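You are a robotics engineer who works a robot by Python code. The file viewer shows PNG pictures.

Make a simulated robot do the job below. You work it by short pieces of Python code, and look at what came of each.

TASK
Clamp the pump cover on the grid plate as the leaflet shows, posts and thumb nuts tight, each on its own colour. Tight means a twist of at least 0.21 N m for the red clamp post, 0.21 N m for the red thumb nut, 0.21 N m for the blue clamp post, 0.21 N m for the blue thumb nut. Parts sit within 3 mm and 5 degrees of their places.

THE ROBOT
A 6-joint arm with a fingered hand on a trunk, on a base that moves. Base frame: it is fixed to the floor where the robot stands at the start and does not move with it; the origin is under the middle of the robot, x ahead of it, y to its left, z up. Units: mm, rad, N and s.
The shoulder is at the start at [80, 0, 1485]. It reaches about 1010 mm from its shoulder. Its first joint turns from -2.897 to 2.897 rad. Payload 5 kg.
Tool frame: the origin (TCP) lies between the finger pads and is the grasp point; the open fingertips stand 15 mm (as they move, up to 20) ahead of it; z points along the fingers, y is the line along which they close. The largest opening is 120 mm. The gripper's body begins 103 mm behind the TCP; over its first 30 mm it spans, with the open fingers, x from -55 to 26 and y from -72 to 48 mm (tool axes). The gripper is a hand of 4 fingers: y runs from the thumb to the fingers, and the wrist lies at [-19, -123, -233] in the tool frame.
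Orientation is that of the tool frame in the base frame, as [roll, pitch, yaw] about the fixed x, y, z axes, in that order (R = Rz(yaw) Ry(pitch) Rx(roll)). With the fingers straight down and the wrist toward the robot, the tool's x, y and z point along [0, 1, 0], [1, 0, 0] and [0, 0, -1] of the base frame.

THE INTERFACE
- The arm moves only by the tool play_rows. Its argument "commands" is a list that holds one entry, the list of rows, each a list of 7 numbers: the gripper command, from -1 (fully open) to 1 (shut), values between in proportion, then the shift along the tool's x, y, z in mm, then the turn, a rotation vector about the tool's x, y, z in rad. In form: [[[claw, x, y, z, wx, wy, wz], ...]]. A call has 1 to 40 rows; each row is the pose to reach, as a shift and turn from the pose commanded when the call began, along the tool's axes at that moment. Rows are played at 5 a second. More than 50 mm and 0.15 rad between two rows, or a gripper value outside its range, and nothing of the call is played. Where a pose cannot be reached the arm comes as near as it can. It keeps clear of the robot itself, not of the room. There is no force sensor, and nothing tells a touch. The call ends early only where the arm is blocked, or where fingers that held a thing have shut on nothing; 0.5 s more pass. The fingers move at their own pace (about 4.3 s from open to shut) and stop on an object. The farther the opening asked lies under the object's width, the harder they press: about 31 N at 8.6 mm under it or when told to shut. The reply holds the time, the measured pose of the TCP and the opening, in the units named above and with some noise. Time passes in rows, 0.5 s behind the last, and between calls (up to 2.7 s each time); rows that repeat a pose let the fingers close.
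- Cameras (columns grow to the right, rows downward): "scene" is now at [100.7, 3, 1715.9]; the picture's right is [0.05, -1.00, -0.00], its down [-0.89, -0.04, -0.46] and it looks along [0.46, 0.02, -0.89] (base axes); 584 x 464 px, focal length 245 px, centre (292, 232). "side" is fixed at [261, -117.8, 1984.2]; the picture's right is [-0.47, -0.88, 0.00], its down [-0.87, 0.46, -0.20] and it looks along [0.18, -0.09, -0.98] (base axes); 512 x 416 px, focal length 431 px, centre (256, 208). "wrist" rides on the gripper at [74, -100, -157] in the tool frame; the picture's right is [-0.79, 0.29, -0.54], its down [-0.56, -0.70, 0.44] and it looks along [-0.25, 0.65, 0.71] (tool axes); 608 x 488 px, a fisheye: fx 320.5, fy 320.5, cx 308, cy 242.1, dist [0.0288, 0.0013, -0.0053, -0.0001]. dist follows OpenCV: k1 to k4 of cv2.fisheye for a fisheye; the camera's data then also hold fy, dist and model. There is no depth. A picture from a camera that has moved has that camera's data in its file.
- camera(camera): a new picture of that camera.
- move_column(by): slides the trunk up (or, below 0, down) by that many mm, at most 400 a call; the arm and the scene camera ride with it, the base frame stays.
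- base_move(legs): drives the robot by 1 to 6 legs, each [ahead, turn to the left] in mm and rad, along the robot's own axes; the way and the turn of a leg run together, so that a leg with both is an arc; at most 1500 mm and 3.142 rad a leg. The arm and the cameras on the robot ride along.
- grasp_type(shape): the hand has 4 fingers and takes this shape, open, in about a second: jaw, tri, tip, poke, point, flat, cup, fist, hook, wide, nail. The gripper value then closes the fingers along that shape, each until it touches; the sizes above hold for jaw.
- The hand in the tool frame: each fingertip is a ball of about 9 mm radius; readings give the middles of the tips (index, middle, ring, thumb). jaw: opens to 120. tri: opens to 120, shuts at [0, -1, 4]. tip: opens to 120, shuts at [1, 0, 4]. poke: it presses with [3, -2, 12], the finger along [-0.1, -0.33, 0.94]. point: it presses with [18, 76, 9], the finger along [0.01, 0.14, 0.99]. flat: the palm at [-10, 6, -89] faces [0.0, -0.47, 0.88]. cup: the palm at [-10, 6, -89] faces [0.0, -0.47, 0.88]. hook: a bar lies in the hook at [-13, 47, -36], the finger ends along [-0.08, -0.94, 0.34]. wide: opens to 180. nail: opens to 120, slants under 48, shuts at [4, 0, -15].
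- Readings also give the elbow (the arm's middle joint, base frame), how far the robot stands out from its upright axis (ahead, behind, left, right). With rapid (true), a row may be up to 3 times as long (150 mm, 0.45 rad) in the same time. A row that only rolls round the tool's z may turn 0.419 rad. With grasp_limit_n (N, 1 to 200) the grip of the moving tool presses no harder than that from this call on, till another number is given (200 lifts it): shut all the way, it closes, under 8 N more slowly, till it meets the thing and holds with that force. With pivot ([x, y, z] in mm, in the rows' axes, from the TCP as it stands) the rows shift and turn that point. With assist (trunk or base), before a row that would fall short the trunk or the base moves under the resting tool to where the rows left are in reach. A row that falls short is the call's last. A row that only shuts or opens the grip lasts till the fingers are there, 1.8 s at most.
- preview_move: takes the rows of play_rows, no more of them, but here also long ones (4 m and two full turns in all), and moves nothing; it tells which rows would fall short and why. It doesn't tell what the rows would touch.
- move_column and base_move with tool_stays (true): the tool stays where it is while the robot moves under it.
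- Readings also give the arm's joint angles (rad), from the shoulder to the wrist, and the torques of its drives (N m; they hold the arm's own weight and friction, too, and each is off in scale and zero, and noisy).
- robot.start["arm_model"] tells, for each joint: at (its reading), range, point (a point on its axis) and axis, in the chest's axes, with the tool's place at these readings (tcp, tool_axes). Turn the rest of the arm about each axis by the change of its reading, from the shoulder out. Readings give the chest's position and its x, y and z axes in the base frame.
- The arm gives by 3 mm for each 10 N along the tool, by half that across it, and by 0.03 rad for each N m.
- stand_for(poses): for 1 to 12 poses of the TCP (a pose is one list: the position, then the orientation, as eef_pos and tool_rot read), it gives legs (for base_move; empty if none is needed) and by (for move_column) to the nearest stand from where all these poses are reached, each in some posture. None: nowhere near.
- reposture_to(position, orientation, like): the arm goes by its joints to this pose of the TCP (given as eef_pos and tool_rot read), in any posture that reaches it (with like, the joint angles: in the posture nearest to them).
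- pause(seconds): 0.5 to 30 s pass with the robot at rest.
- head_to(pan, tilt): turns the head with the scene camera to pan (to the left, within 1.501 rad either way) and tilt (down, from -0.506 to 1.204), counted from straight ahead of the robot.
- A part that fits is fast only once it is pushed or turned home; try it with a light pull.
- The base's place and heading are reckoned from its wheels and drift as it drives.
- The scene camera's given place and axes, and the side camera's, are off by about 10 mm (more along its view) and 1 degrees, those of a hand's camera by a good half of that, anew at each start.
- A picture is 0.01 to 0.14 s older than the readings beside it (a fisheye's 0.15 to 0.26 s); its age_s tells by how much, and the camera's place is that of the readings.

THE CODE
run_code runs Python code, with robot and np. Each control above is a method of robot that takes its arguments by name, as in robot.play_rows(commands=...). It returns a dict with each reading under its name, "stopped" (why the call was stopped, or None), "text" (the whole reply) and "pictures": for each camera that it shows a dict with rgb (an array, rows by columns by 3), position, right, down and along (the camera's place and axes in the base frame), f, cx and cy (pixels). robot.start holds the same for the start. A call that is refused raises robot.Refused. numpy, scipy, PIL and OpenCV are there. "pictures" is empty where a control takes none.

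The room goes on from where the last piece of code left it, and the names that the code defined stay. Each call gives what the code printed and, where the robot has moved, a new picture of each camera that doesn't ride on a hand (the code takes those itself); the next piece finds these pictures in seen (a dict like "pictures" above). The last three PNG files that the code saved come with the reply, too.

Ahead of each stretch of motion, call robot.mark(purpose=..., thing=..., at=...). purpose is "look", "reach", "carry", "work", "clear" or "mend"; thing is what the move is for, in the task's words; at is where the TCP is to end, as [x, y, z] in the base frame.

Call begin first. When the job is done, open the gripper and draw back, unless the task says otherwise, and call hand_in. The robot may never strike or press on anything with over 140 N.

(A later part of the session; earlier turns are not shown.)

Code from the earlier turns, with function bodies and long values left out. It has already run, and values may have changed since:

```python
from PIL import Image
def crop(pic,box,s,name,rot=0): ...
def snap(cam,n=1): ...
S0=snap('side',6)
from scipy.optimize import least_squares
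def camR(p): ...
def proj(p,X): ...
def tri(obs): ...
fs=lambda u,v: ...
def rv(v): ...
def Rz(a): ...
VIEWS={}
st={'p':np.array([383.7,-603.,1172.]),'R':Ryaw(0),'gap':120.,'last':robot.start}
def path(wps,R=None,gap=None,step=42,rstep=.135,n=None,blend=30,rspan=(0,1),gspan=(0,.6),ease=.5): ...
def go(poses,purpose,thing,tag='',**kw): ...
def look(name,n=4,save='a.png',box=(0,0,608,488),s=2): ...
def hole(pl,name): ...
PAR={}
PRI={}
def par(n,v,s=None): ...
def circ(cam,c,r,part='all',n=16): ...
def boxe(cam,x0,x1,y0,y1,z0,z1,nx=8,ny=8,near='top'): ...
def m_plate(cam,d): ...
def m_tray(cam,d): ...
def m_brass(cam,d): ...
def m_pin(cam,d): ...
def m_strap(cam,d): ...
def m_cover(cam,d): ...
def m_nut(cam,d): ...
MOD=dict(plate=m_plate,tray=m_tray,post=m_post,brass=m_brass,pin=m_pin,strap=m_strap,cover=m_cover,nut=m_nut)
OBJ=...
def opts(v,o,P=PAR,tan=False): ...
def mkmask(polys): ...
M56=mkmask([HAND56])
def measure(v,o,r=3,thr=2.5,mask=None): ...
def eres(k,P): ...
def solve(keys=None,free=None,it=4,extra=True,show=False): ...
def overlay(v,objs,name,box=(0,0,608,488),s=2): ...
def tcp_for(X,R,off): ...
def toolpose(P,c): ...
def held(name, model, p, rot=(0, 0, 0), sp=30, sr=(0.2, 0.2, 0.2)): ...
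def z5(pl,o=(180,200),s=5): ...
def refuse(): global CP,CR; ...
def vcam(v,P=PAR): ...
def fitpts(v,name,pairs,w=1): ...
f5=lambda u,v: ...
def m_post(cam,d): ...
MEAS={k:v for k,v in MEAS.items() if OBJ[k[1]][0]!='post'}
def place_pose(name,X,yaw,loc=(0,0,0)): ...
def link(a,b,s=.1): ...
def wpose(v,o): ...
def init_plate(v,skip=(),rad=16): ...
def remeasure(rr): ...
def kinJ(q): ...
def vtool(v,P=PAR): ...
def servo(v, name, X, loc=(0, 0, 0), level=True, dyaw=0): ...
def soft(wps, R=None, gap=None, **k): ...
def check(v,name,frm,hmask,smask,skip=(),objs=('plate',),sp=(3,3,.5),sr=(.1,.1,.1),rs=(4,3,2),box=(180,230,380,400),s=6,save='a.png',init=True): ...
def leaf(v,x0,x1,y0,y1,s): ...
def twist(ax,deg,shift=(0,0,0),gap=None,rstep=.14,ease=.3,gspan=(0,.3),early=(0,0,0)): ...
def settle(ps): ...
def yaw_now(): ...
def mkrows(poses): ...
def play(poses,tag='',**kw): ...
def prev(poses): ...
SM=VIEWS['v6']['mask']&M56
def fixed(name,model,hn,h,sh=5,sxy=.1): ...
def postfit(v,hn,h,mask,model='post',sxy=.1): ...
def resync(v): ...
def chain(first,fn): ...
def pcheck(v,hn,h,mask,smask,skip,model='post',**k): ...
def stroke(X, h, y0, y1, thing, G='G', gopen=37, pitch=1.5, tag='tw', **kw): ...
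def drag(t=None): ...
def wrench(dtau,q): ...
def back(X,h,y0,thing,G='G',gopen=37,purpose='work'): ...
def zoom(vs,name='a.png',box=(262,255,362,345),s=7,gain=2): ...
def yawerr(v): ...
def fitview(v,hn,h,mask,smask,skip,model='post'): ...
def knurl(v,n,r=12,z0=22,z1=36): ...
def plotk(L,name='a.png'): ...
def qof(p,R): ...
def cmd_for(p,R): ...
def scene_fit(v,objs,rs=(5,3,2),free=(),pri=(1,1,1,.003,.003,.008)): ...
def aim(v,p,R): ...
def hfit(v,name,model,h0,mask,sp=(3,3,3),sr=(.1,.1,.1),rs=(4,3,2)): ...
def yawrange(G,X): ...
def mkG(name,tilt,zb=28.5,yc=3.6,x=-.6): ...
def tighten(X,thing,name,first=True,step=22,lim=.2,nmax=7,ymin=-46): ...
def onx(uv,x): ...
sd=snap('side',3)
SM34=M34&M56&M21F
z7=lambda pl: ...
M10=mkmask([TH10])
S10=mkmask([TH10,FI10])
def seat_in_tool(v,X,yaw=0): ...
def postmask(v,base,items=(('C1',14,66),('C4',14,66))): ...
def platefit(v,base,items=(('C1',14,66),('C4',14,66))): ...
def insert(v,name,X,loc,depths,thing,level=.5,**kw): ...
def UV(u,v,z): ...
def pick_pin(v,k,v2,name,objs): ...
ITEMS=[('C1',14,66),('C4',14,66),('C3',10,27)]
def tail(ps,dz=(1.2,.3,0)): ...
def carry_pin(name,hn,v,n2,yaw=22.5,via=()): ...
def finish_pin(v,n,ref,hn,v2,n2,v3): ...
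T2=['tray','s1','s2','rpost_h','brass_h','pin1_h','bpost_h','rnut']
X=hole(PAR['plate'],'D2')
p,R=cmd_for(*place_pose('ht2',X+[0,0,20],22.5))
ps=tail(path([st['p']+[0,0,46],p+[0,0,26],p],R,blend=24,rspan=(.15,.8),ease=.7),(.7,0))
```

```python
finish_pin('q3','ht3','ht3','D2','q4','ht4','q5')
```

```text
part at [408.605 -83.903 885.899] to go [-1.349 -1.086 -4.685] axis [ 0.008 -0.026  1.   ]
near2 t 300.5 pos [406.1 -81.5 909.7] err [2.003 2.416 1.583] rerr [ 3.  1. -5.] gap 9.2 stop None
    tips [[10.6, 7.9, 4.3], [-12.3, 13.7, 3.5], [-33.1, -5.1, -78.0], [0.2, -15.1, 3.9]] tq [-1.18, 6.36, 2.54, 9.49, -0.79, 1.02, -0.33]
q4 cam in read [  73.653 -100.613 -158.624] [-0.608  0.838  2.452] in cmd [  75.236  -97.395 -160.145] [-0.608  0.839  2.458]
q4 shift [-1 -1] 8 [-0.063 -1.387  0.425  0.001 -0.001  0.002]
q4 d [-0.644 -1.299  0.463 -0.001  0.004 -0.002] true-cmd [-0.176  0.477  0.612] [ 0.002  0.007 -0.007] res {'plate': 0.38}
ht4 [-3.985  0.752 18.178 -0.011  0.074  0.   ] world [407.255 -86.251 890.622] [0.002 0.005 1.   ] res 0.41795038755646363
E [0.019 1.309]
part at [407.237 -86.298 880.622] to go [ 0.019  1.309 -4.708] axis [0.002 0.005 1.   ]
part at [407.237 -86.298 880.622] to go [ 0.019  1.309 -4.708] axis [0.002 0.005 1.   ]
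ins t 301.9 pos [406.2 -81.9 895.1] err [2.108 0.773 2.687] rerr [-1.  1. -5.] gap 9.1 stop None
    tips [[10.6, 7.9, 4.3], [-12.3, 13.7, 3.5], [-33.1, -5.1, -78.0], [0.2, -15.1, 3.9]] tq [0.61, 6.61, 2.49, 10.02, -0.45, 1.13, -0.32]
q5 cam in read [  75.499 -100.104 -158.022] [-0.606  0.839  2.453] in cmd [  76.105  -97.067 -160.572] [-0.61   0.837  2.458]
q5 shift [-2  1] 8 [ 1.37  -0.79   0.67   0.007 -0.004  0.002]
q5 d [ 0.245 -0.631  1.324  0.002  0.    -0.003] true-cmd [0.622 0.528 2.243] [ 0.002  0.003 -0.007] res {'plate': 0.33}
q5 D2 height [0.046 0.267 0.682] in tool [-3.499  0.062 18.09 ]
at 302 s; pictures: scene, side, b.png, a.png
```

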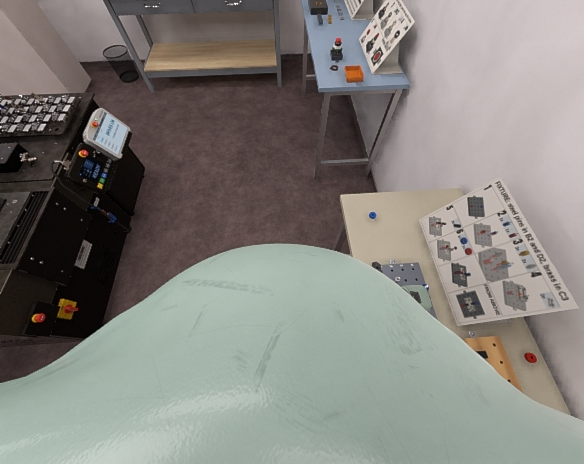

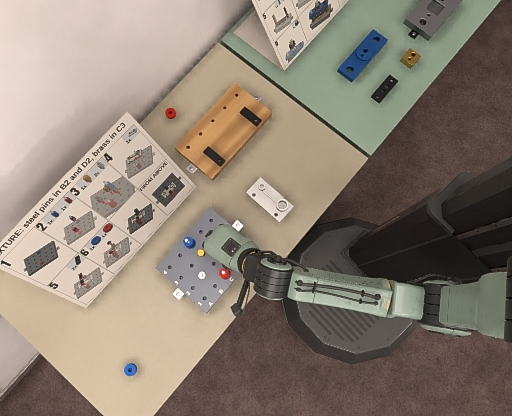

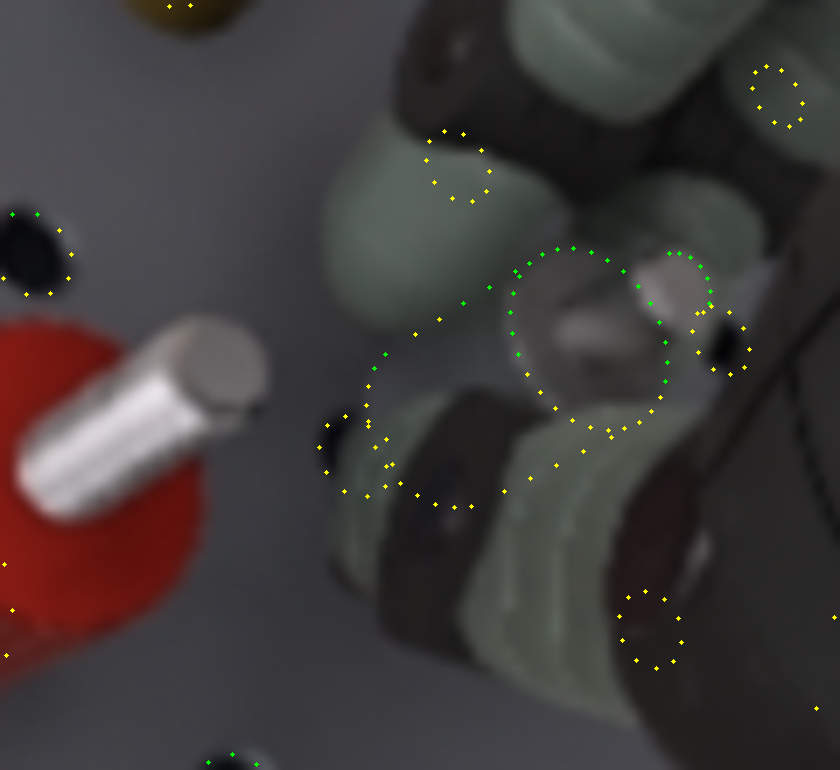

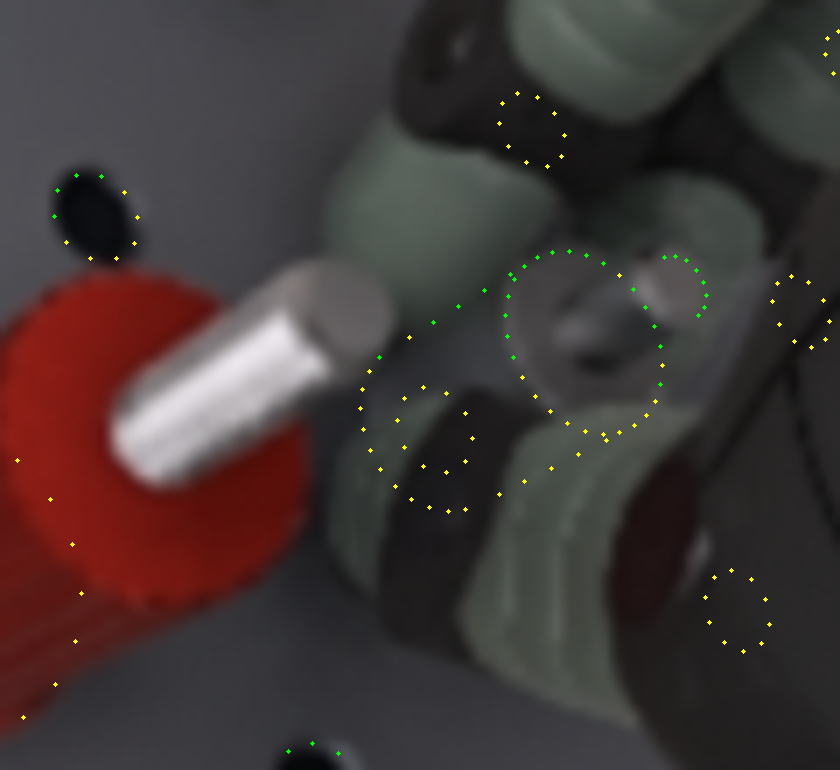

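```python
ITEMS.append(('D2',10,38))
def m_cover(cam,d):
    o=boxe(cam,-d[0],d[0],-d[1],d[1],-d[4],0,12,8)+[circ(cam,(x,d[2],0),d[3],n=12) for x in (-40,40)]
    o+=boxe(cam,-d[0],d[0],-d[1],d[1],-d[4],0,8,5,'bottom')
    o+=[circ(cam,(d[5],d[6],d[7]),d[8],n=20),circ(cam,(d[5],d[6],d[7]),d[9],n=16),circ(cam,(d[10],d[11],d[12]),d[13],n=14),circ(cam,(d[10],d[11],d[12]),d[14],n=10)]
    return o
MOD['cover']=m_cover
c1,c11,c2=vcam('v1'),vcam('v11'),vcam('v2'); hh=lambda u,v:np.array([u,v])/2
pc,Rc=wpose('v1','cover')
bb=Rc.T@(tri([(c1,hh(359,861)),(c11,hh(697,320))])[0]-pc); sb=Rc.T@(tri([(c1,hh(416,765)),(c11,hh(598,276)),(c2,hh(234,877))])[0]-pc); print(bb,sb)
par('D_cover',[*PAR['D_cover'][:4],10,*bb,16,11,*sb,10,5.5],3)
cv=[]
for v in VIEWS:
    if (v,'plate') in MEAS or (v,'tray') in MEAS:
        uv=proj(vcam(v),pc)
        if 10<uv[0]<600 and 10<uv[1]<500 and VIEWS[v].get('mask',M56)[min(480,int(uv[1])),int(uv[0])]: cv.append(v)
cv=sorted(set(cv+['v1','v2','v6'])); print(cv)
for rr in (4,3,2,2):
    for v in cv: measure(v,'cover',rr)
    solve([k for k in MEAS if k[0] in cv],['cover','D_cover']+['d_'+v for v in cv],extra=False,it=3,show=['cover','D_cover'] if rr==2 else False)
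overlay('v11',['cover'],'a.png',(265,115,375,205),10); overlay('v1',['cover'],'b.png',(130,340,240,465),8)
```

```text
[-35.283  -7.677  16.612] [ 38.855 -10.423  10.778]
['p3', 'p4', 'p5', 'q3', 'q4', 'q5', 'v1', 'v11', 'v2', 'v6']
med res px 0.2155459010460152
  D_cover [ 60.123  28.904  20.458   4.079   9.588 -36.183  -7.903  17.616  10.527  10.496  38.102 -10.201  10.61    9.499   4.926] +- [0.043 0.043 0.08  0.043 0.088 0.073 0.174 0.108 0.054 0.061 0.078 0.104 0.106 0.06  0.072]
  cover [ 476.805 -256.213  867.356    0.351] +- [0.07  0.081 0.118 0.001]
med res px 0.21516677864665357
  D_cover [ 60.126  28.903  20.458   4.077   9.587 -36.166  -8.032  17.552  10.5    10.492  38.104 -10.218  10.588   9.522   4.908] +- [0.043 0.043 0.08  0.043 0.088 0.073 0.172 0.107 0.054 0.061 0.078 0.105 0.105 0.06  0.072]
  cover [ 476.803 -256.213  867.361    0.351] +- [0.07  0.081 0.118 0.001]
at 302 s; pictures: a.png, b.png
```

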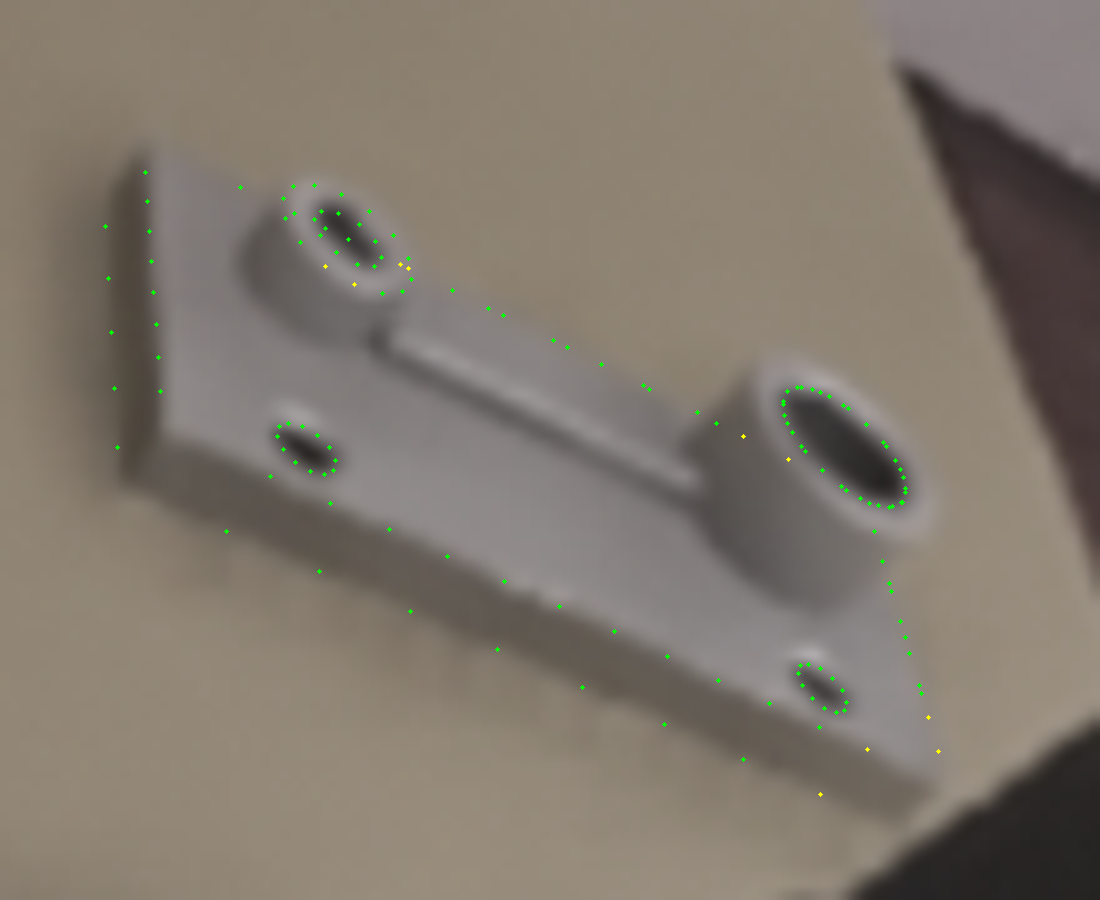

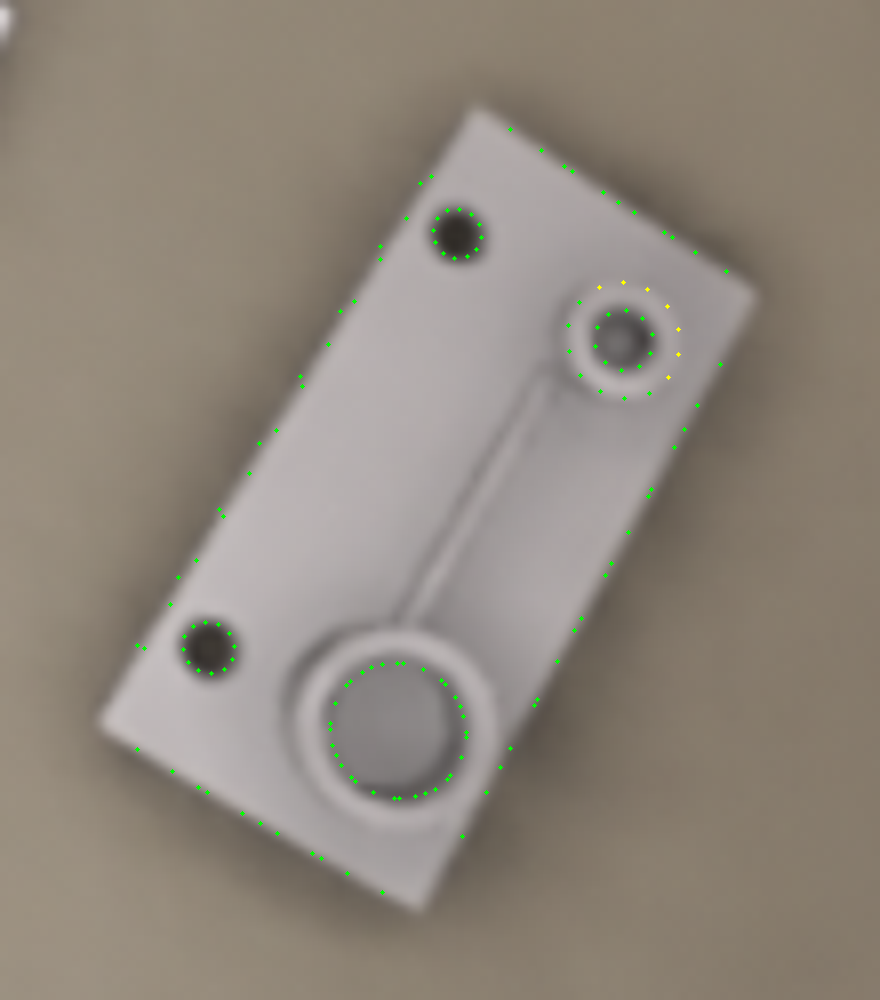

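```python
for v in ('p3','p4','p5','q3','q4','q5'): MEAS.pop((v,'cover'),None)
cv=['v1','v2','v6','v11']; PAR['D_cover'][8]=15.3; PRI['D_cover'][0][8]=15.3; PRI['D_cover'][1][8]=.3; PRI['D_cover'][0][2]=20; PRI['D_cover'][1][2]=.02
for rr in (2,2):
    for v in cv: measure(v,'cover',rr)
    solve([k for k in MEAS if k[0] in cv],['cover','D_cover']+['d_'+v for v in cv],extra=False,it=3,show=['cover','D_cover'])
pc,Rc=wpose('v1','cover'); BB=np.r_[PAR['D_cover'][5:7],0]
mkG('GC',.06,zb=14.8,yc=1.2,x=-.6); ycov=np.degrees(PAR['cover'][3])
p,R=cmd_for(*place_pose('GC',pc+Rc@BB+[0,0,30],ycov))
ps=chain([(st['p'],st['R'],24)],lambda:tail(path([st['p']+[0,0,48],p+[0,0,28],p+[0,0,3]],R,50,blend=14,rspan=(.22,1),gspan=(.3,.9),ease=.7,step=32),(.7,0))); print(len(ps))
go(ps,'reach','pump cover','hov')
look('c1',save=None)['mask']=SM; resync('c1')
scene_fit('c1',['cover']); postmask('c1',SM,ITEMS); scene_fit('c1',['cover','plate','s1'],rs=(3,2),free=['cover']); print(PAR['cover'])
overlay('c1',['cover','plate','s1'],'a.png',(0,100,420,488),3)
```

```text
med res px 0.19169322238471218
  D_cover [ 60.216  28.868  20.002   4.432   9.238 -36.046  -8.133  17.539  15.467  11.025  38.222 -10.194  10.657   9.452   5.44 ] +- [0.075 0.053 0.02  0.062 0.233 0.17  0.2   0.257 0.129 0.159 0.103 0.109 0.216 0.072 0.085]
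  cover [ 476.806 -256.061  867.31     0.35 ] +- [0.082 0.087 0.217 0.001]
med res px 0.1940713636754594
  D_cover [ 60.221  28.861  20.002   4.453   9.217 -36.087  -8.002  17.365  15.459  11.336  38.248 -10.214  10.548   9.448   5.531] +- [0.075 0.053 0.02  0.062 0.232 0.156 0.189 0.253 0.125 0.14  0.101 0.106 0.216 0.07  0.08 ]
  cover [ 476.806 -256.061  867.313    0.35 ] +- [0.082 0.087 0.218 0.001]
14
hov t 305.9 pos [ 445.4 -274.5  916.7] err [0.351 0.962 3.084] rerr [-1.  4. -2.] gap 49.5 stop None
    tips [[12.0, 32.8, 3.5], [-11.2, 33.5, 4.9], [-32.7, -8.3, -65.2], [-0.2, -34.6, 3.2]] tq [-0.25, 3.19, 2.04, 9.31, 0.36, 1.19, -0.27]
c1 cam in read [  73.648  -99.507 -157.422] [-0.609  0.84   2.451] in cmd [  74.568  -97.927 -160.859] [-0.608  0.835  2.454]
c1 d [-0.937 -0.111 -0.651 -0.     0.001  0.006] true-cmd [-1.822 -0.571 -2.235] [-0.     0.002  0.005] res {'cover': 0.57}
c1 d [-0.559  0.213 -0.024  0.003 -0.001 -0.002] true-cmd [-1.444 -0.247 -1.608] [ 0.003  0.    -0.003] res {'cover': 0.26, 'plate': 0.3, 's1': 0.13}
[ 477.277 -256.361  869.552    0.306]
at 306 s; pictures: scene, side, a.png
```

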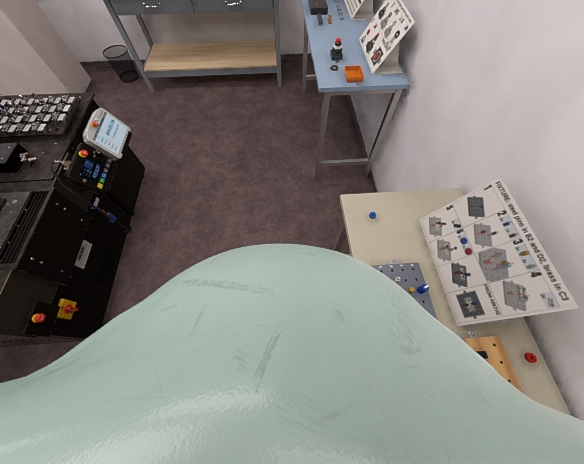

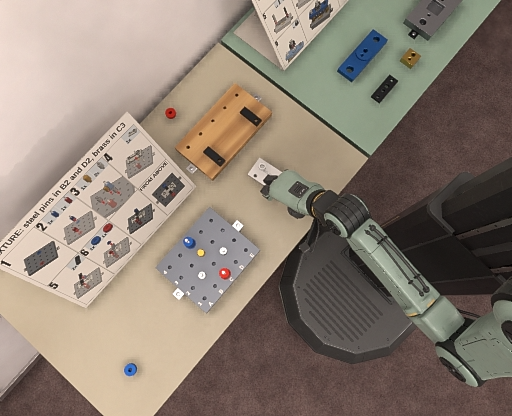

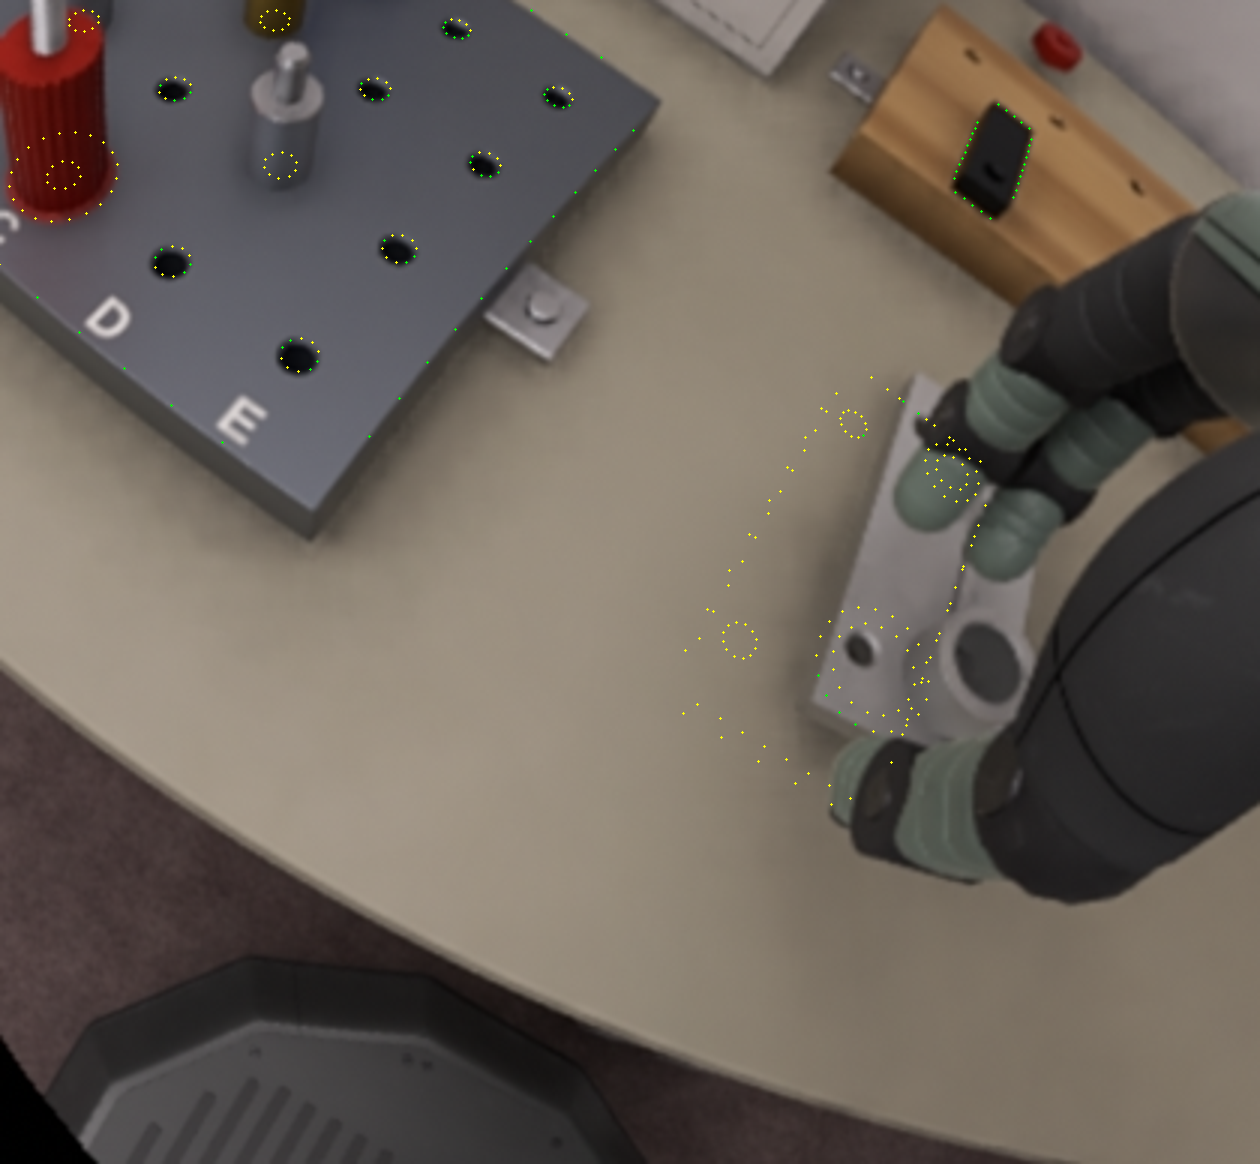

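```python
sn=snap('side',4)
ims=[np.array(Image.fromarray(p['rgb']).crop((150,140,320,320)).resize((595,630),Image.LANCZOS)) for p in (S0,sd,sn)]
Image.fromarray(np.hstack(ims)).save('a.png')
PAR['cover']=np.array([476.806,-256.061,867.313,.350]); MEAS.pop(('c1','cover'),None)
for v in list(VIEWS)[-22:]: print(v,proj(vcam(v),PAR['cover'][:3]).round())
print([ (p.round(1)) for p,R_,g in ps])
crop(VIEWS['c1'],(0,0,608,488),2,'b.png')
```

```text
r10 [368. 199.]
r11 [158. 637.]
rt0 [296. 638.]
rt1 [390. 586.]
rt2 [425. 544.]
rt3 [455. 476.]
b1 [ 41. 596.]
b2 [ 42. 631.]
b3 [396. 233.]
b4 [397. 233.]
b5 [406. 228.]
p1 [191. 644.]
p2 [213. 681.]
p3 [466. 430.]
p4 [468. 430.]
p5 [480. 429.]
q1 [-86. 501.]
q2 [-106.  517.]
q3 [432. 412.]
q4 [436. 409.]
q5 [448. 409.]
c1 [285. 289.]
[array([404.1, -82.7, 892.4]), array([404.1, -82.7, 903.7]), array([404.1, -82.7, 922.4]), array([406.5, -94.1, 940.3]), array([ 412.5, -122.1,  940.7]), array([ 418.9, -152.4,  940.8]), array([ 425.5, -183.5,  941. ]), array([ 431.9, -213.8,  941.2]), array([ 437.9, -241.7,  941.4]), array([ 443. , -265.6,  941.2]), array([ 445. , -275.5,  927.9]), array([ 445. , -275.5,  916.6]), array([ 445. , -275.5,  914.3]), array([ 445. , -275.5,  913.6])]
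at 306 s; pictures: a.png, b.png
```

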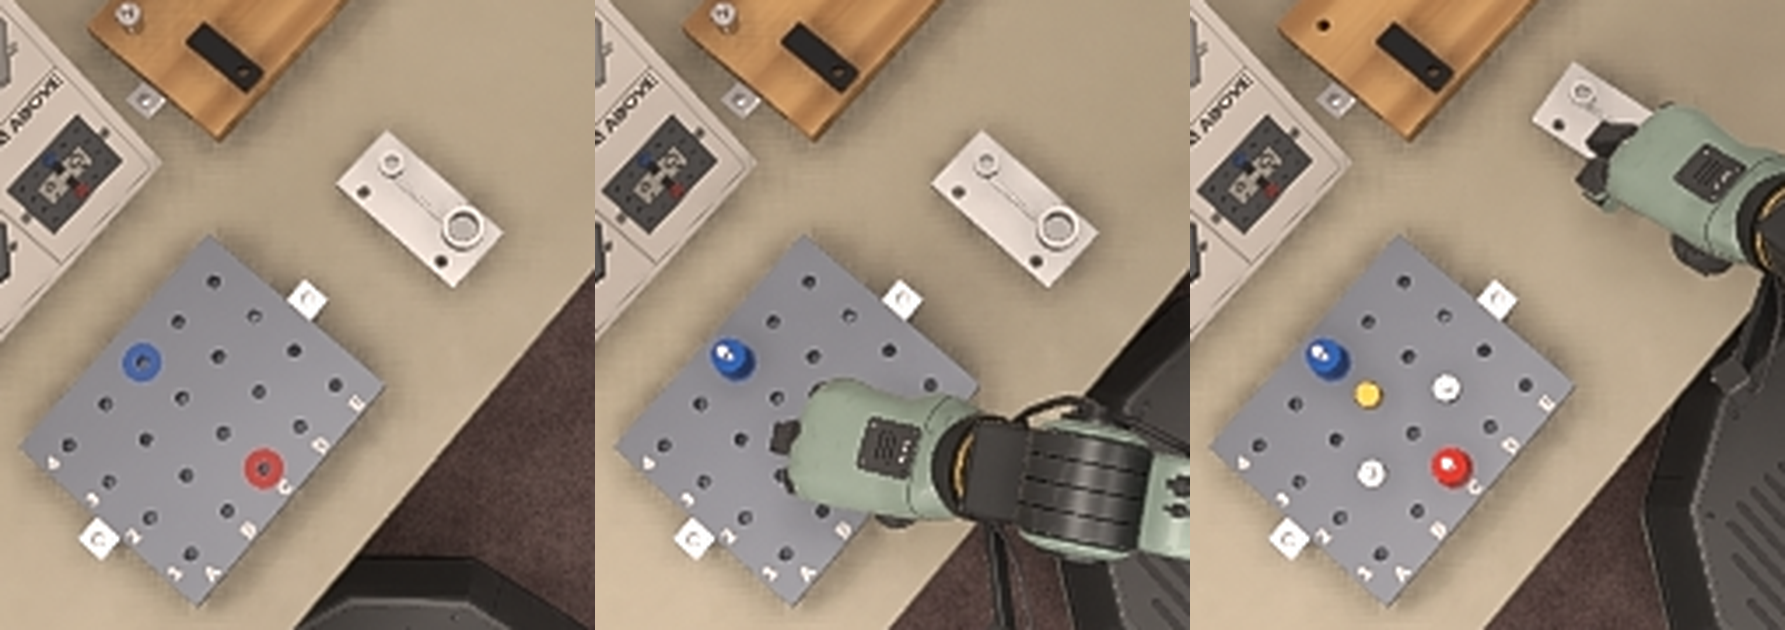

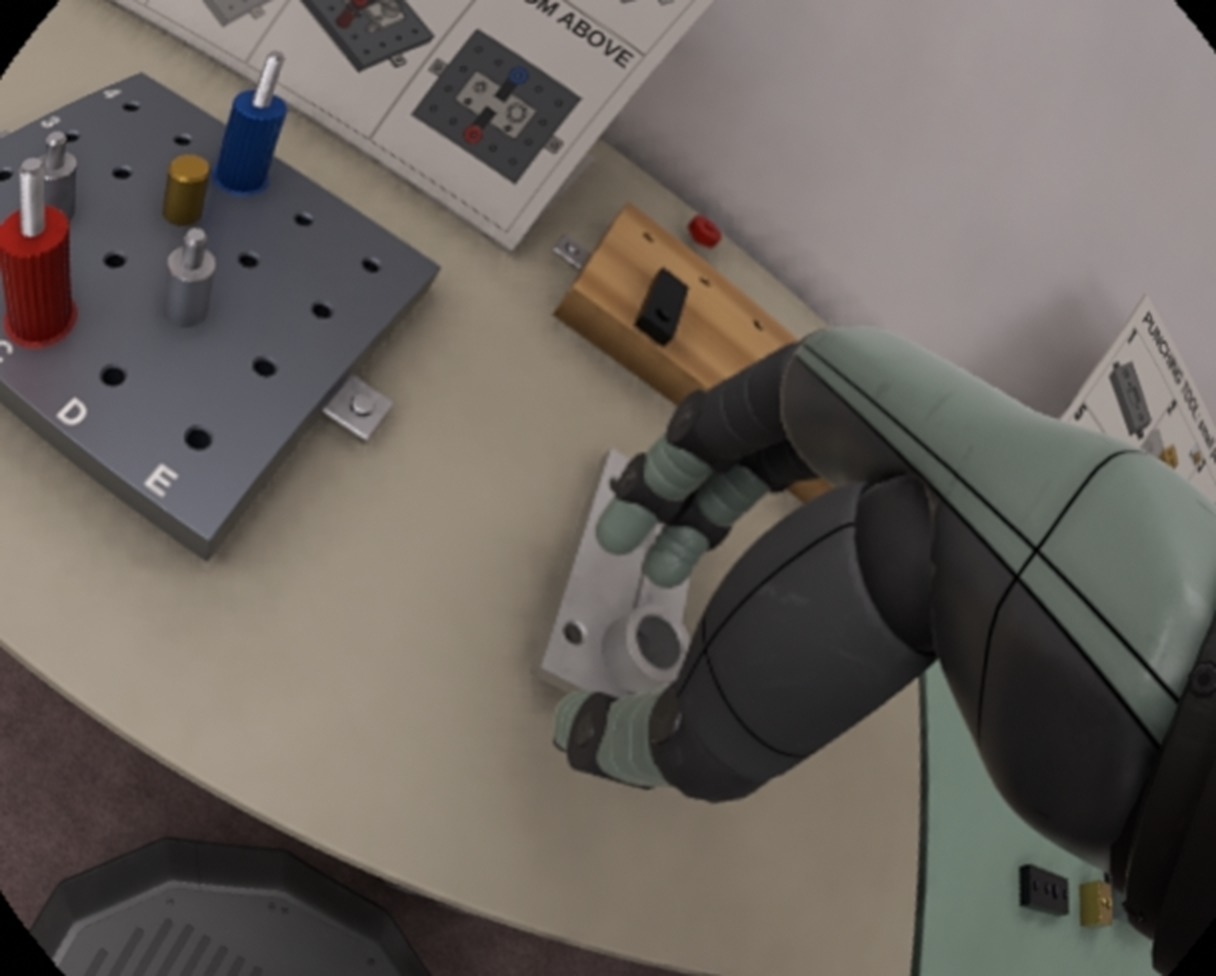

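```python
OBJ['cov2']=('cover',['cov2'],lambda P,c:(P['cov2'][:3],Rz(P['cov2'][3]))); par('cov2',[510,-280,867.3,.2],[100,100,.3,1])
scene_fit('c1',['plate','s1','tray','pin1_h','rpost_h','brass_h','rnut'],rs=(3,2))
fitpts('c1','cov2',[((-40,20,0),hh(574,633)),((-60,29,0),hh(542,666)),((60,29,0),hh(611,449)),((-36,-8,17.5),hh(658,642))])
M50=mkmask([[(1216,976),(1216,490),(815,325),(690,388),(665,435),(628,458),(612,495),(594,530),(610,556),(640,556),(650,586),(685,585),(705,590),(665,690),(600,690),(565,692),(550,740),(570,785),(720,808),(1140,976)]])
for rr in (3,2,2): measure('c1','cov2',rr,mask=M50); solve([('c1','cov2')],['cov2'],extra=False,show=True)
overlay('c1',['cov2'],'a.png',(240,210,380,370),7)
overlay('q5',['cover'],'b.png',(380,330,520,488),5)
```

```text
c1 d [ 0.274  0.567  0.186  0.002 -0.001 -0.002] true-cmd [-0.611  0.107 -1.398] [ 0.002  0.001 -0.003] res {'plate': 0.24, 's1': 0.19, 'tray': 0.17, 'pin1_h': 0.17, 'rpost_h': 0.21, 'brass_h': 0.16, 'rnut': 0.23}
cov2 [ 506.001 -274.75   867.272    0.41 ] [ 0.1 -0.1 -0.6  0.4  0.2 -0.3  0.4 -0.1 -0.   0.1 -0.1  0.2]
med res px 0.23387248424672125
  cov2 [ 505.67  -274.679  867.494    0.413] +- [0.219 0.093 0.262 0.002]
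med res px 0.209358790731353
  cov2 [ 505.639 -274.656  867.521    0.413] +- [0.217 0.086 0.26  0.002]
med res px 0.20811177160636274
  cov2 [ 505.64  -274.656  867.519    0.413] +- [0.217 0.086 0.26  0.002]
at 306 s; pictures: a.png, b.png
```

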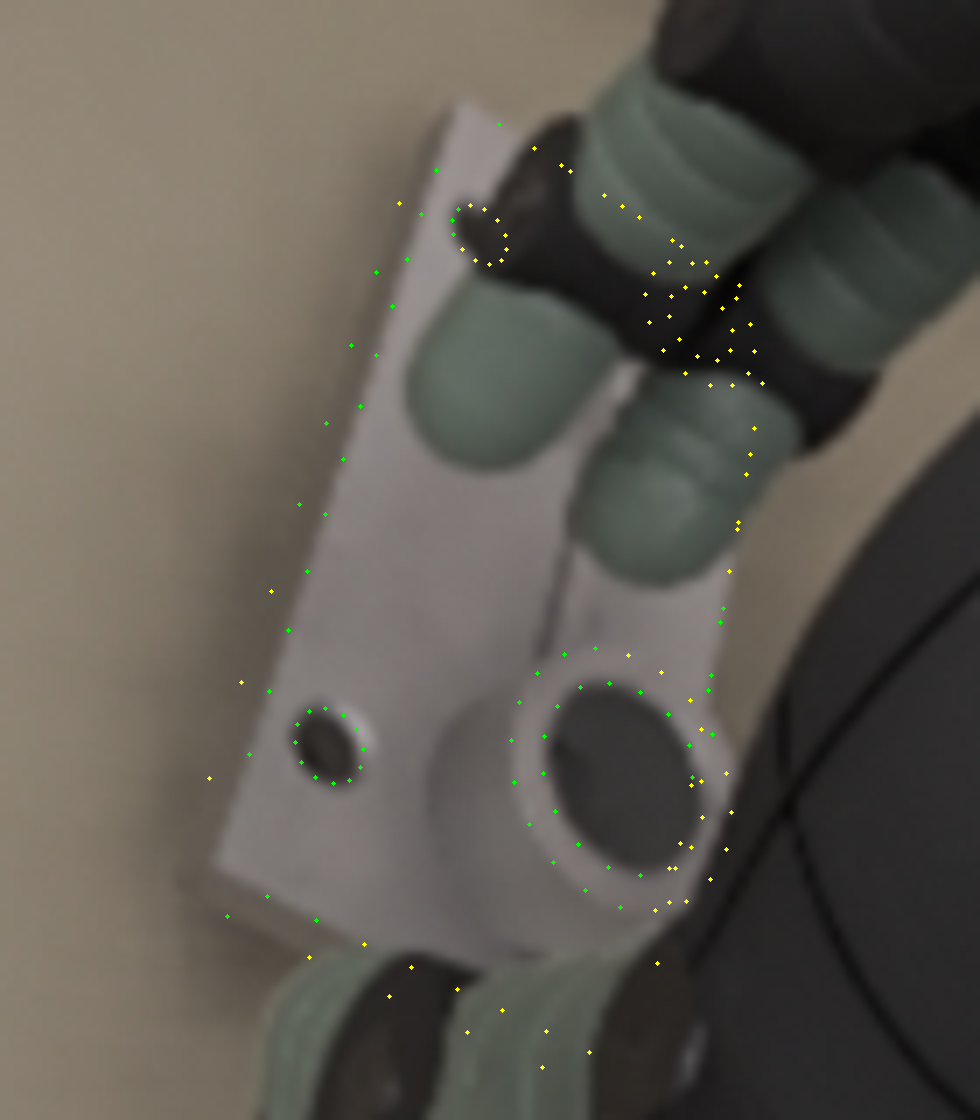

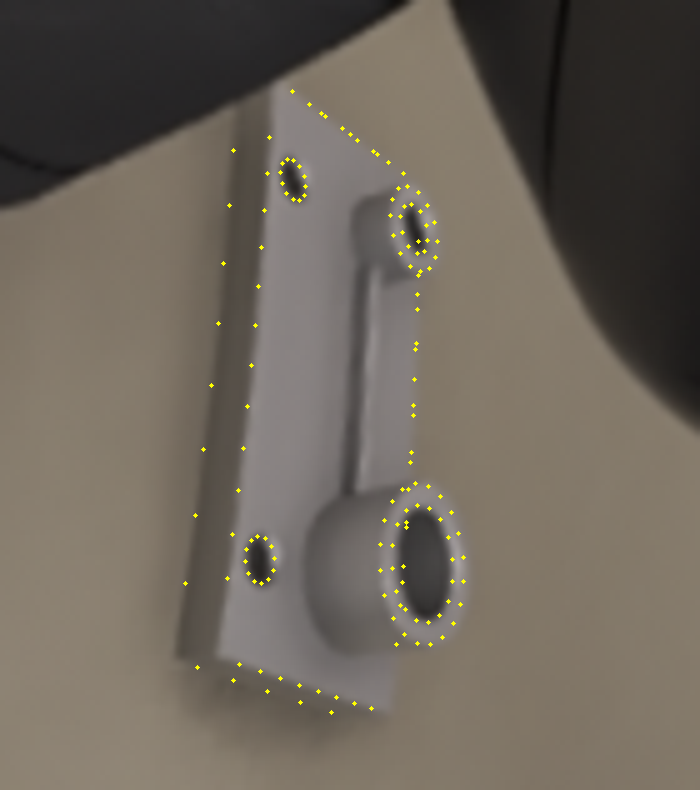

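```python
pc,Rc=wpose('c1','cov2'); ycov=np.degrees(PAR['cov2'][3])
p,R=aim('c1',*place_pose('GC',pc+Rc@BB+[0,0,24],ycov))
go(soft([p],R,48,step=20),'reach','pump cover','hov2')
look('c2',save=None); postmask('c2',SM,ITEMS); SCC=['plate','s1','tray','pin1_h','rpost_h','brass_h','rnut']; scene_fit('c2',SCC,rs=(4,3,2))
old=PAR['cov2'].copy()
for rr in (3,2): measure('c2','cov2',rr,mask=M50); solve([('c2','cov2')],['cov2'],extra=False,show=True)
overlay('c2',['cov2'],'b.png',(220,210,380,390),5)
assert np.linalg.norm((old-PAR['cov2'])[:2])<1.5 and np.median(np.abs(eres(('c2','cov2'),PAR)))<.9 and len(MEAS['c2','cov2'][0])>40
PAR['d_c2'][:]*=.3
pc,Rc=wpose('c2','cov2'); p,R=aim('c2',*place_pose('GC',pc+Rc@BB,np.degrees(PAR['cov2'][3]))); print(p-st['p'])
go(path([p],R,42,step=12,gspan=(0,1))+[(p,R,0)],'reach','pump cover','grip',grasp_limit_n=28)
look('c3',save='a.png',box=(200,180,420,400),s=5);
```

```text
hov2 t 307.1 pos [ 475.5 -295.4  905.5] err [ 0.59   1.261 -2.142] rerr [ 3.  0. -2.] gap 49.2 stop None
    tips [[12.0, 32.8, 3.5], [-11.5, 33.2, 5.4], [-32.7, -8.3, -65.2], [-0.2, -34.6, 3.2]] tq [-0.88, 4.18, 2.76, 9.47, 0.56, 1.08, -0.4]
c2 cam in read [  73.686  -98.942 -158.243] [-0.607  0.837  2.454] in cmd [  74.335  -98.01  -156.172] [-0.605  0.84   2.457]
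c2 d [-1.098  1.025  1.491  0.003  0.    -0.003] true-cmd [-1.23   1.729 -2.194] [ 0.006  0.003 -0.007] res {'plate': 0.27, 's1': 0.33, 'tray': 0.2, 'pin1_h': 0.28, 'rpost_h': 0.31, 'brass_h': 0.14, 'rnut': 0.31}
med res px 1.3538309842143776
  cov2 [ 505.82  -274.506  867.281    0.408] +- [0.403 0.385 0.299 0.015]
med res px 0.621907246535162
  cov2 [ 505.974 -274.568  867.299    0.393] +- [0.389 0.389 0.297 0.014]
Traceback (most recent call last):
  File "code66", line 9, in <module>
    assert np.linalg.norm((old-PAR['cov2'])[:2])<1.5 and np.median(np.abs(eres(('c2','cov2'),PAR)))<.9 and len(MEAS['c2','cov2'][0])>40
           ^^^^^^^^^^^^^^^^^^^^^^^^^^^^^^^^^^^^^^^^^^^^^^^^^^^^^^^^^^^^^^^^^^^^^^^^^^^^^^^^^^^^^^^^^^^^^^^^^^^^^^^^^^^^^^^^^^^^^^^^^^^^
AssertionError
at 307 s; pictures: scene, side, b.png
```

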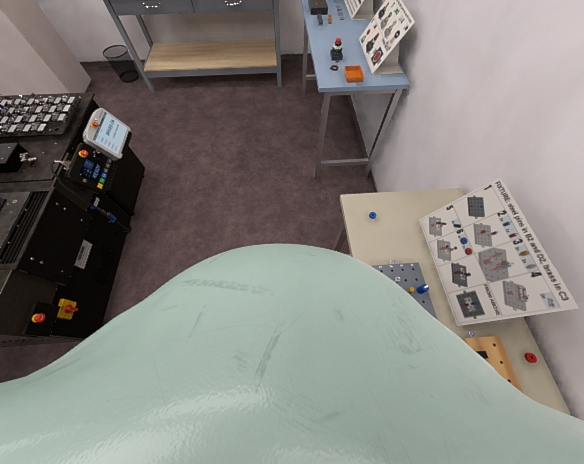

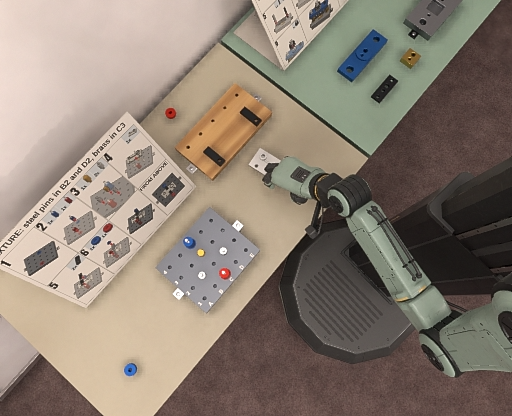

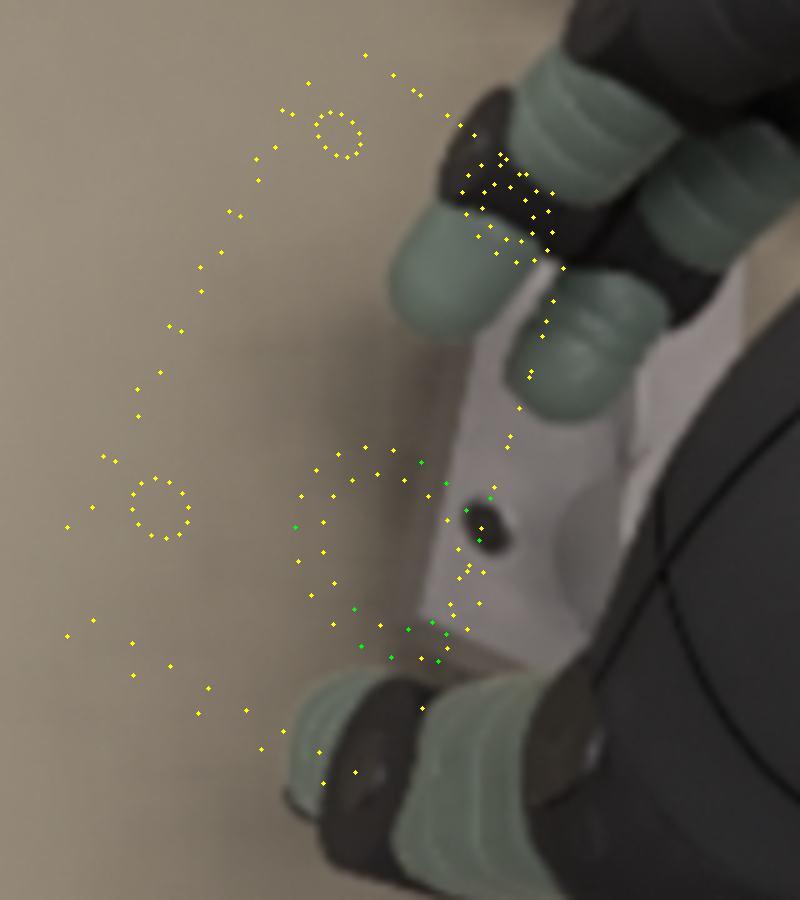

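```python
sn2=snap('side',4)
# side camera pose from known points
g5=lambda u,v:np.array([140+u/5,70+v/5]); pc0,Rc0=PAR['cover'][:3],Rz(PAR['cover'][3])
pairs=[(hole(PAR['plate'],k),g5(*uv)) for k,uv in {'A1':(322,1141),'E1':(529,900),'A4':(149,986),'E4':(355,751),'C1':(427,1020),'C4':(253,867)}.items()]+[(pc0+Rc0@[40,20,0],fs(790,958)),(pc0+Rc0@[-40,20,0],fs(968,1117)),(np.r_[PAR['rnut'],871],fs(123,300)),(np.r_[PAR['brass'],907.5],fs(456,340))]
def sidecam(x):
    q=dict(S0); q['position']=S0['position']+x[:3]; q['right'],q['down'],q['along']=(rv(x[3:])@camR(S0)).T; return q
s=least_squares(lambda x:np.r_[np.concatenate([proj(sidecam(x),X)-uv for X,uv in pairs])/.3,x/[20,20,20,.03,.03,.03]],np.zeros(6)); SC_=sidecam(s.x); print(s.x,np.abs(s.fun[:-6]).max()*.3)
ims=[np.array(Image.fromarray(p['rgb']).crop((230,135,300,205)).resize((700,700),Image.LANCZOS)) for p in (sn,sn2)]
Image.fromarray(np.hstack(ims)).save('a.png')
MEAS.pop(('c1','cov2')); par('cov2',[545,-300,867.5,.45],[100,100,.2,1]); f_=lambda u,v:np.array([220+u/5,210+v/5])
fitpts('c2','cov2',[((-40,20,0),f_(488,527)),((-60,29,0),f_(419,612))])
for rr in (4,3,2): measure('c2','cov2',rr,mask=M50); solve([('c2','cov2')],['cov2'],extra=False,show=True)
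overlay('c2',['cov2'],'b.png',(260,210,420,390),5)
for P_ in (old,PAR['cov2']): print((proj(SC_,P_[:3]+Rz(P_[3])@[40,20,0])-[230,135])*10)
print(sn['age_s'],sn2['age_s'],VIEWS['c1']['age_s'],VIEWS['c2']['age_s'])
```

```text
[-1.855 10.248  3.634  0.001 -0.009  0.008] 0.54350377569952
cov2 [ 551.663 -305.399  867.499    0.49 ] [ 0.2 -0.2 -0.2  0.2  0.1 -0.1 -0.   0. ]
med res px 0.2759005110325434
  cov2 [ 551.307 -304.281  867.466    0.512] +- [0.213 0.509 0.199 0.012]
med res px 0.27043903395805097
  cov2 [ 551.283 -304.34   867.478    0.511] +- [0.211 0.502 0.199 0.012]
med res px 0.26905934699276995
  cov2 [ 551.285 -304.242  867.469    0.513] +- [0.211 0.515 0.199 0.012]
[247.015 486.452]
[263.606 309.424]
0.031 0.046 0.192 0.207
at 307 s; pictures: a.png, b.png
```

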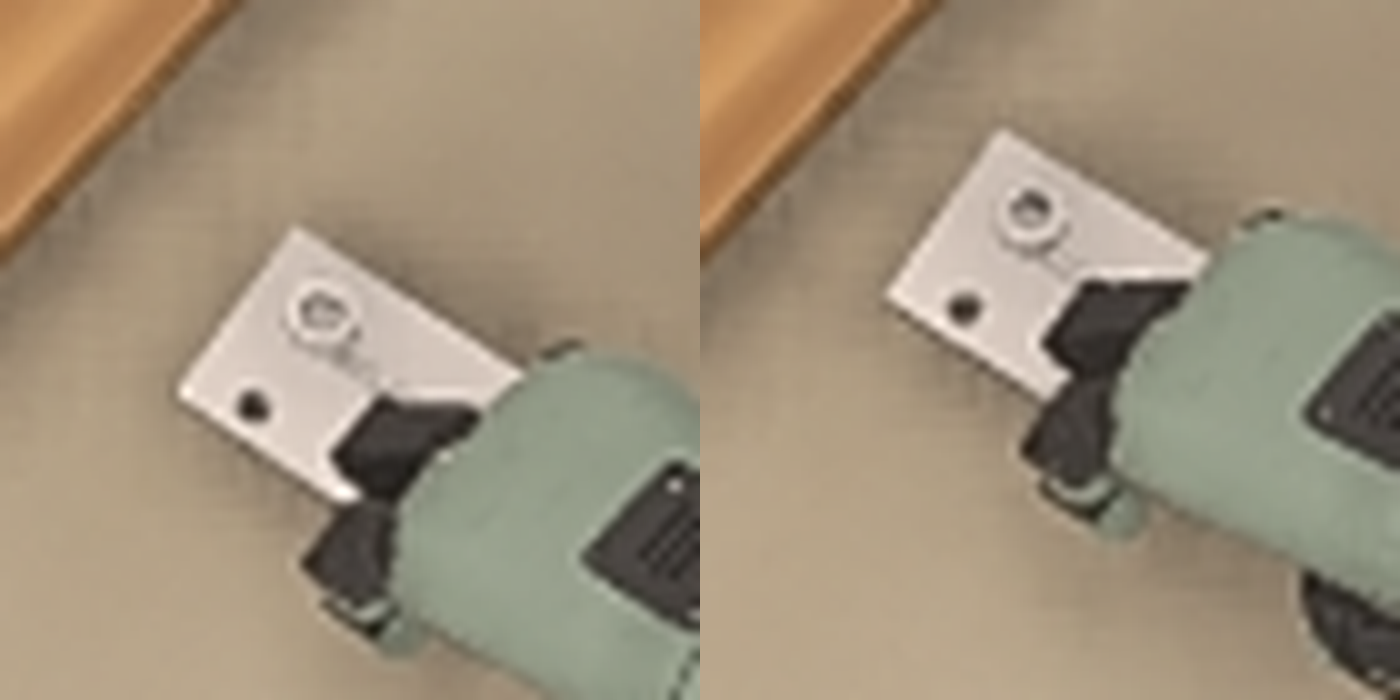

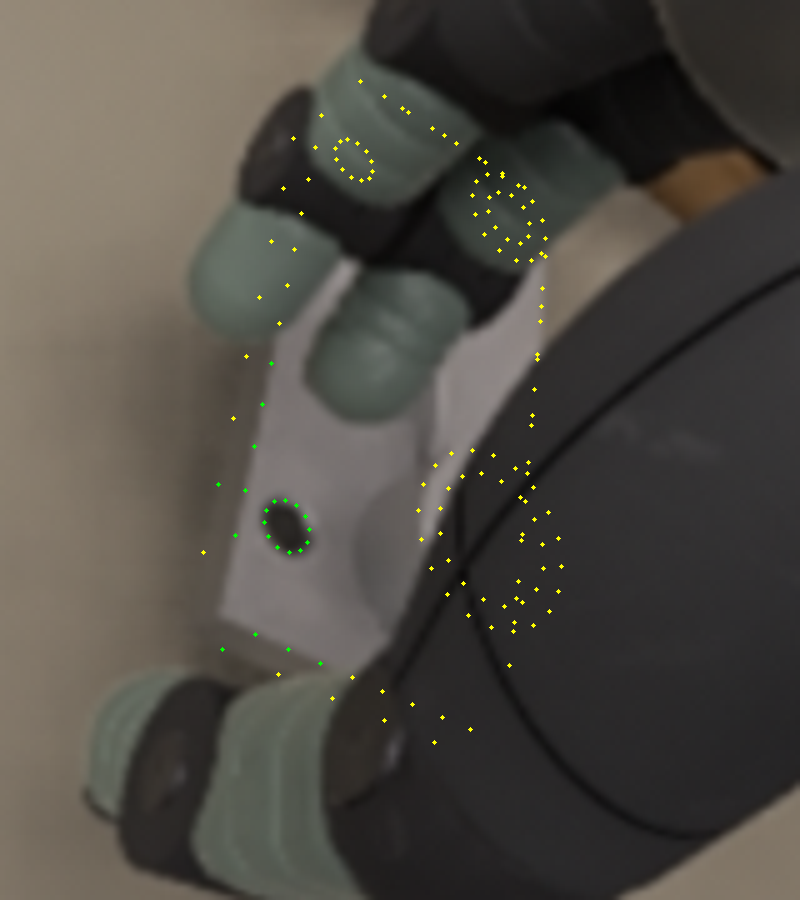

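```python
pc,Rc=wpose('c2','cov2'); ycov=np.degrees(PAR['cov2'][3]); dsave=PAR['d_c2'].copy(); PAR['d_c2'][:]*=.2
p,R=aim('c2',*place_pose('GC',pc+Rc@BB+[0,0,23],ycov)); PAR['d_c2']=dsave
go(soft([p],R,48,step=20,ease=.9),'reach','pump cover','hov3')
look('c3',save=None); postmask('c3',SM,ITEMS); scene_fit('c3',SCC,rs=(4,3,2))
old=PAR['cov2'].copy()
for rr in (3,2): measure('c3','cov2',rr,mask=M50); solve([('c3','cov2')],['cov2'],extra=False,show=True)
overlay('c3',['cov2'],'b.png',(220,210,380,390),5)
assert np.linalg.norm((old-PAR['cov2'])[:2])<2 and np.median(np.abs(eres(('c3','cov2'),PAR)))<.9 and len(MEAS['c3','cov2'][0])>40
dsave=PAR['d_c3'].copy(); PAR['d_c3'][:]*=.2
pc,Rc=wpose('c3','cov2'); p,R=aim('c3',*place_pose('GC',pc+Rc@BB,np.degrees(PAR['cov2'][3]))); print(p-st['p']); PAR['d_c3']=dsave
go(path([p],R,42,step=12,gspan=(0,1))+[(p,R,0)],'reach','pump cover','grip',grasp_limit_n=28)
look('c4',save='a.png',box=(200,180,420,400),s=5);
```

```text
hov3 t 308.5 pos [ 522.1 -327.8  906.8] err [-0.531  2.259 -1.781] rerr [ 3.  3. -3.] gap 49.2 stop None
    tips [[12.0, 32.8, 3.5], [-11.5, 33.2, 5.4], [-32.7, -8.3, -65.2], [-0.2, -34.6, 3.2]] tq [-0.87, 7.82, 1.52, 8.4, 0.99, 0.86, -0.28]
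c3 cam in read [  71.873 -100.061 -158.454] [-0.609  0.837  2.453] in cmd [  73.822  -99.18  -156.98 ] [-0.606  0.837  2.458]
c3 d [0.364 0.352 1.646 0.002 0.002 0.001] true-cmd [-0.827  0.918 -1.623] [ 0.004  0.006 -0.004] res {'plate': 0.37, 's1': 0.53, 'tray': 0.26, 'pin1_h': 0.07, 'rpost_h': 0.26, 'brass_h': 0.04, 'rnut': 0.25}
med res px 0.3639840372346079
  cov2 [ 551.277 -304.493  867.647    0.512] +- [0.124 0.062 0.162 0.002]
med res px 0.3286613445022944
  cov2 [ 551.271 -304.492  867.68     0.513] +- [0.124 0.062 0.162 0.002]
[  0.761   0.012 -23.237]
grip t 311.1 pos [ 522.7 -328.6  884.3] err [-0.692  1.447 -1.044] rerr [ 2. -1. -4.] gap 22.6 stop None
    tips [[12.1, 20.3, 5.4], [-10.8, 21.0, 5.0], [-33.8, -7.5, -72.2], [-0.1, -20.7, 2.5]] tq [-0.19, 5.73, 2.09, 8.83, 0.83, 0.86, -0.39]
c4 cam in read [  72.945  -99.137 -156.753] [-0.609  0.839  2.453] in cmd [  74.849  -99.061 -155.584] [-0.612  0.841  2.456]
at 311 s; pictures: scene, side, b.png, a.png
```

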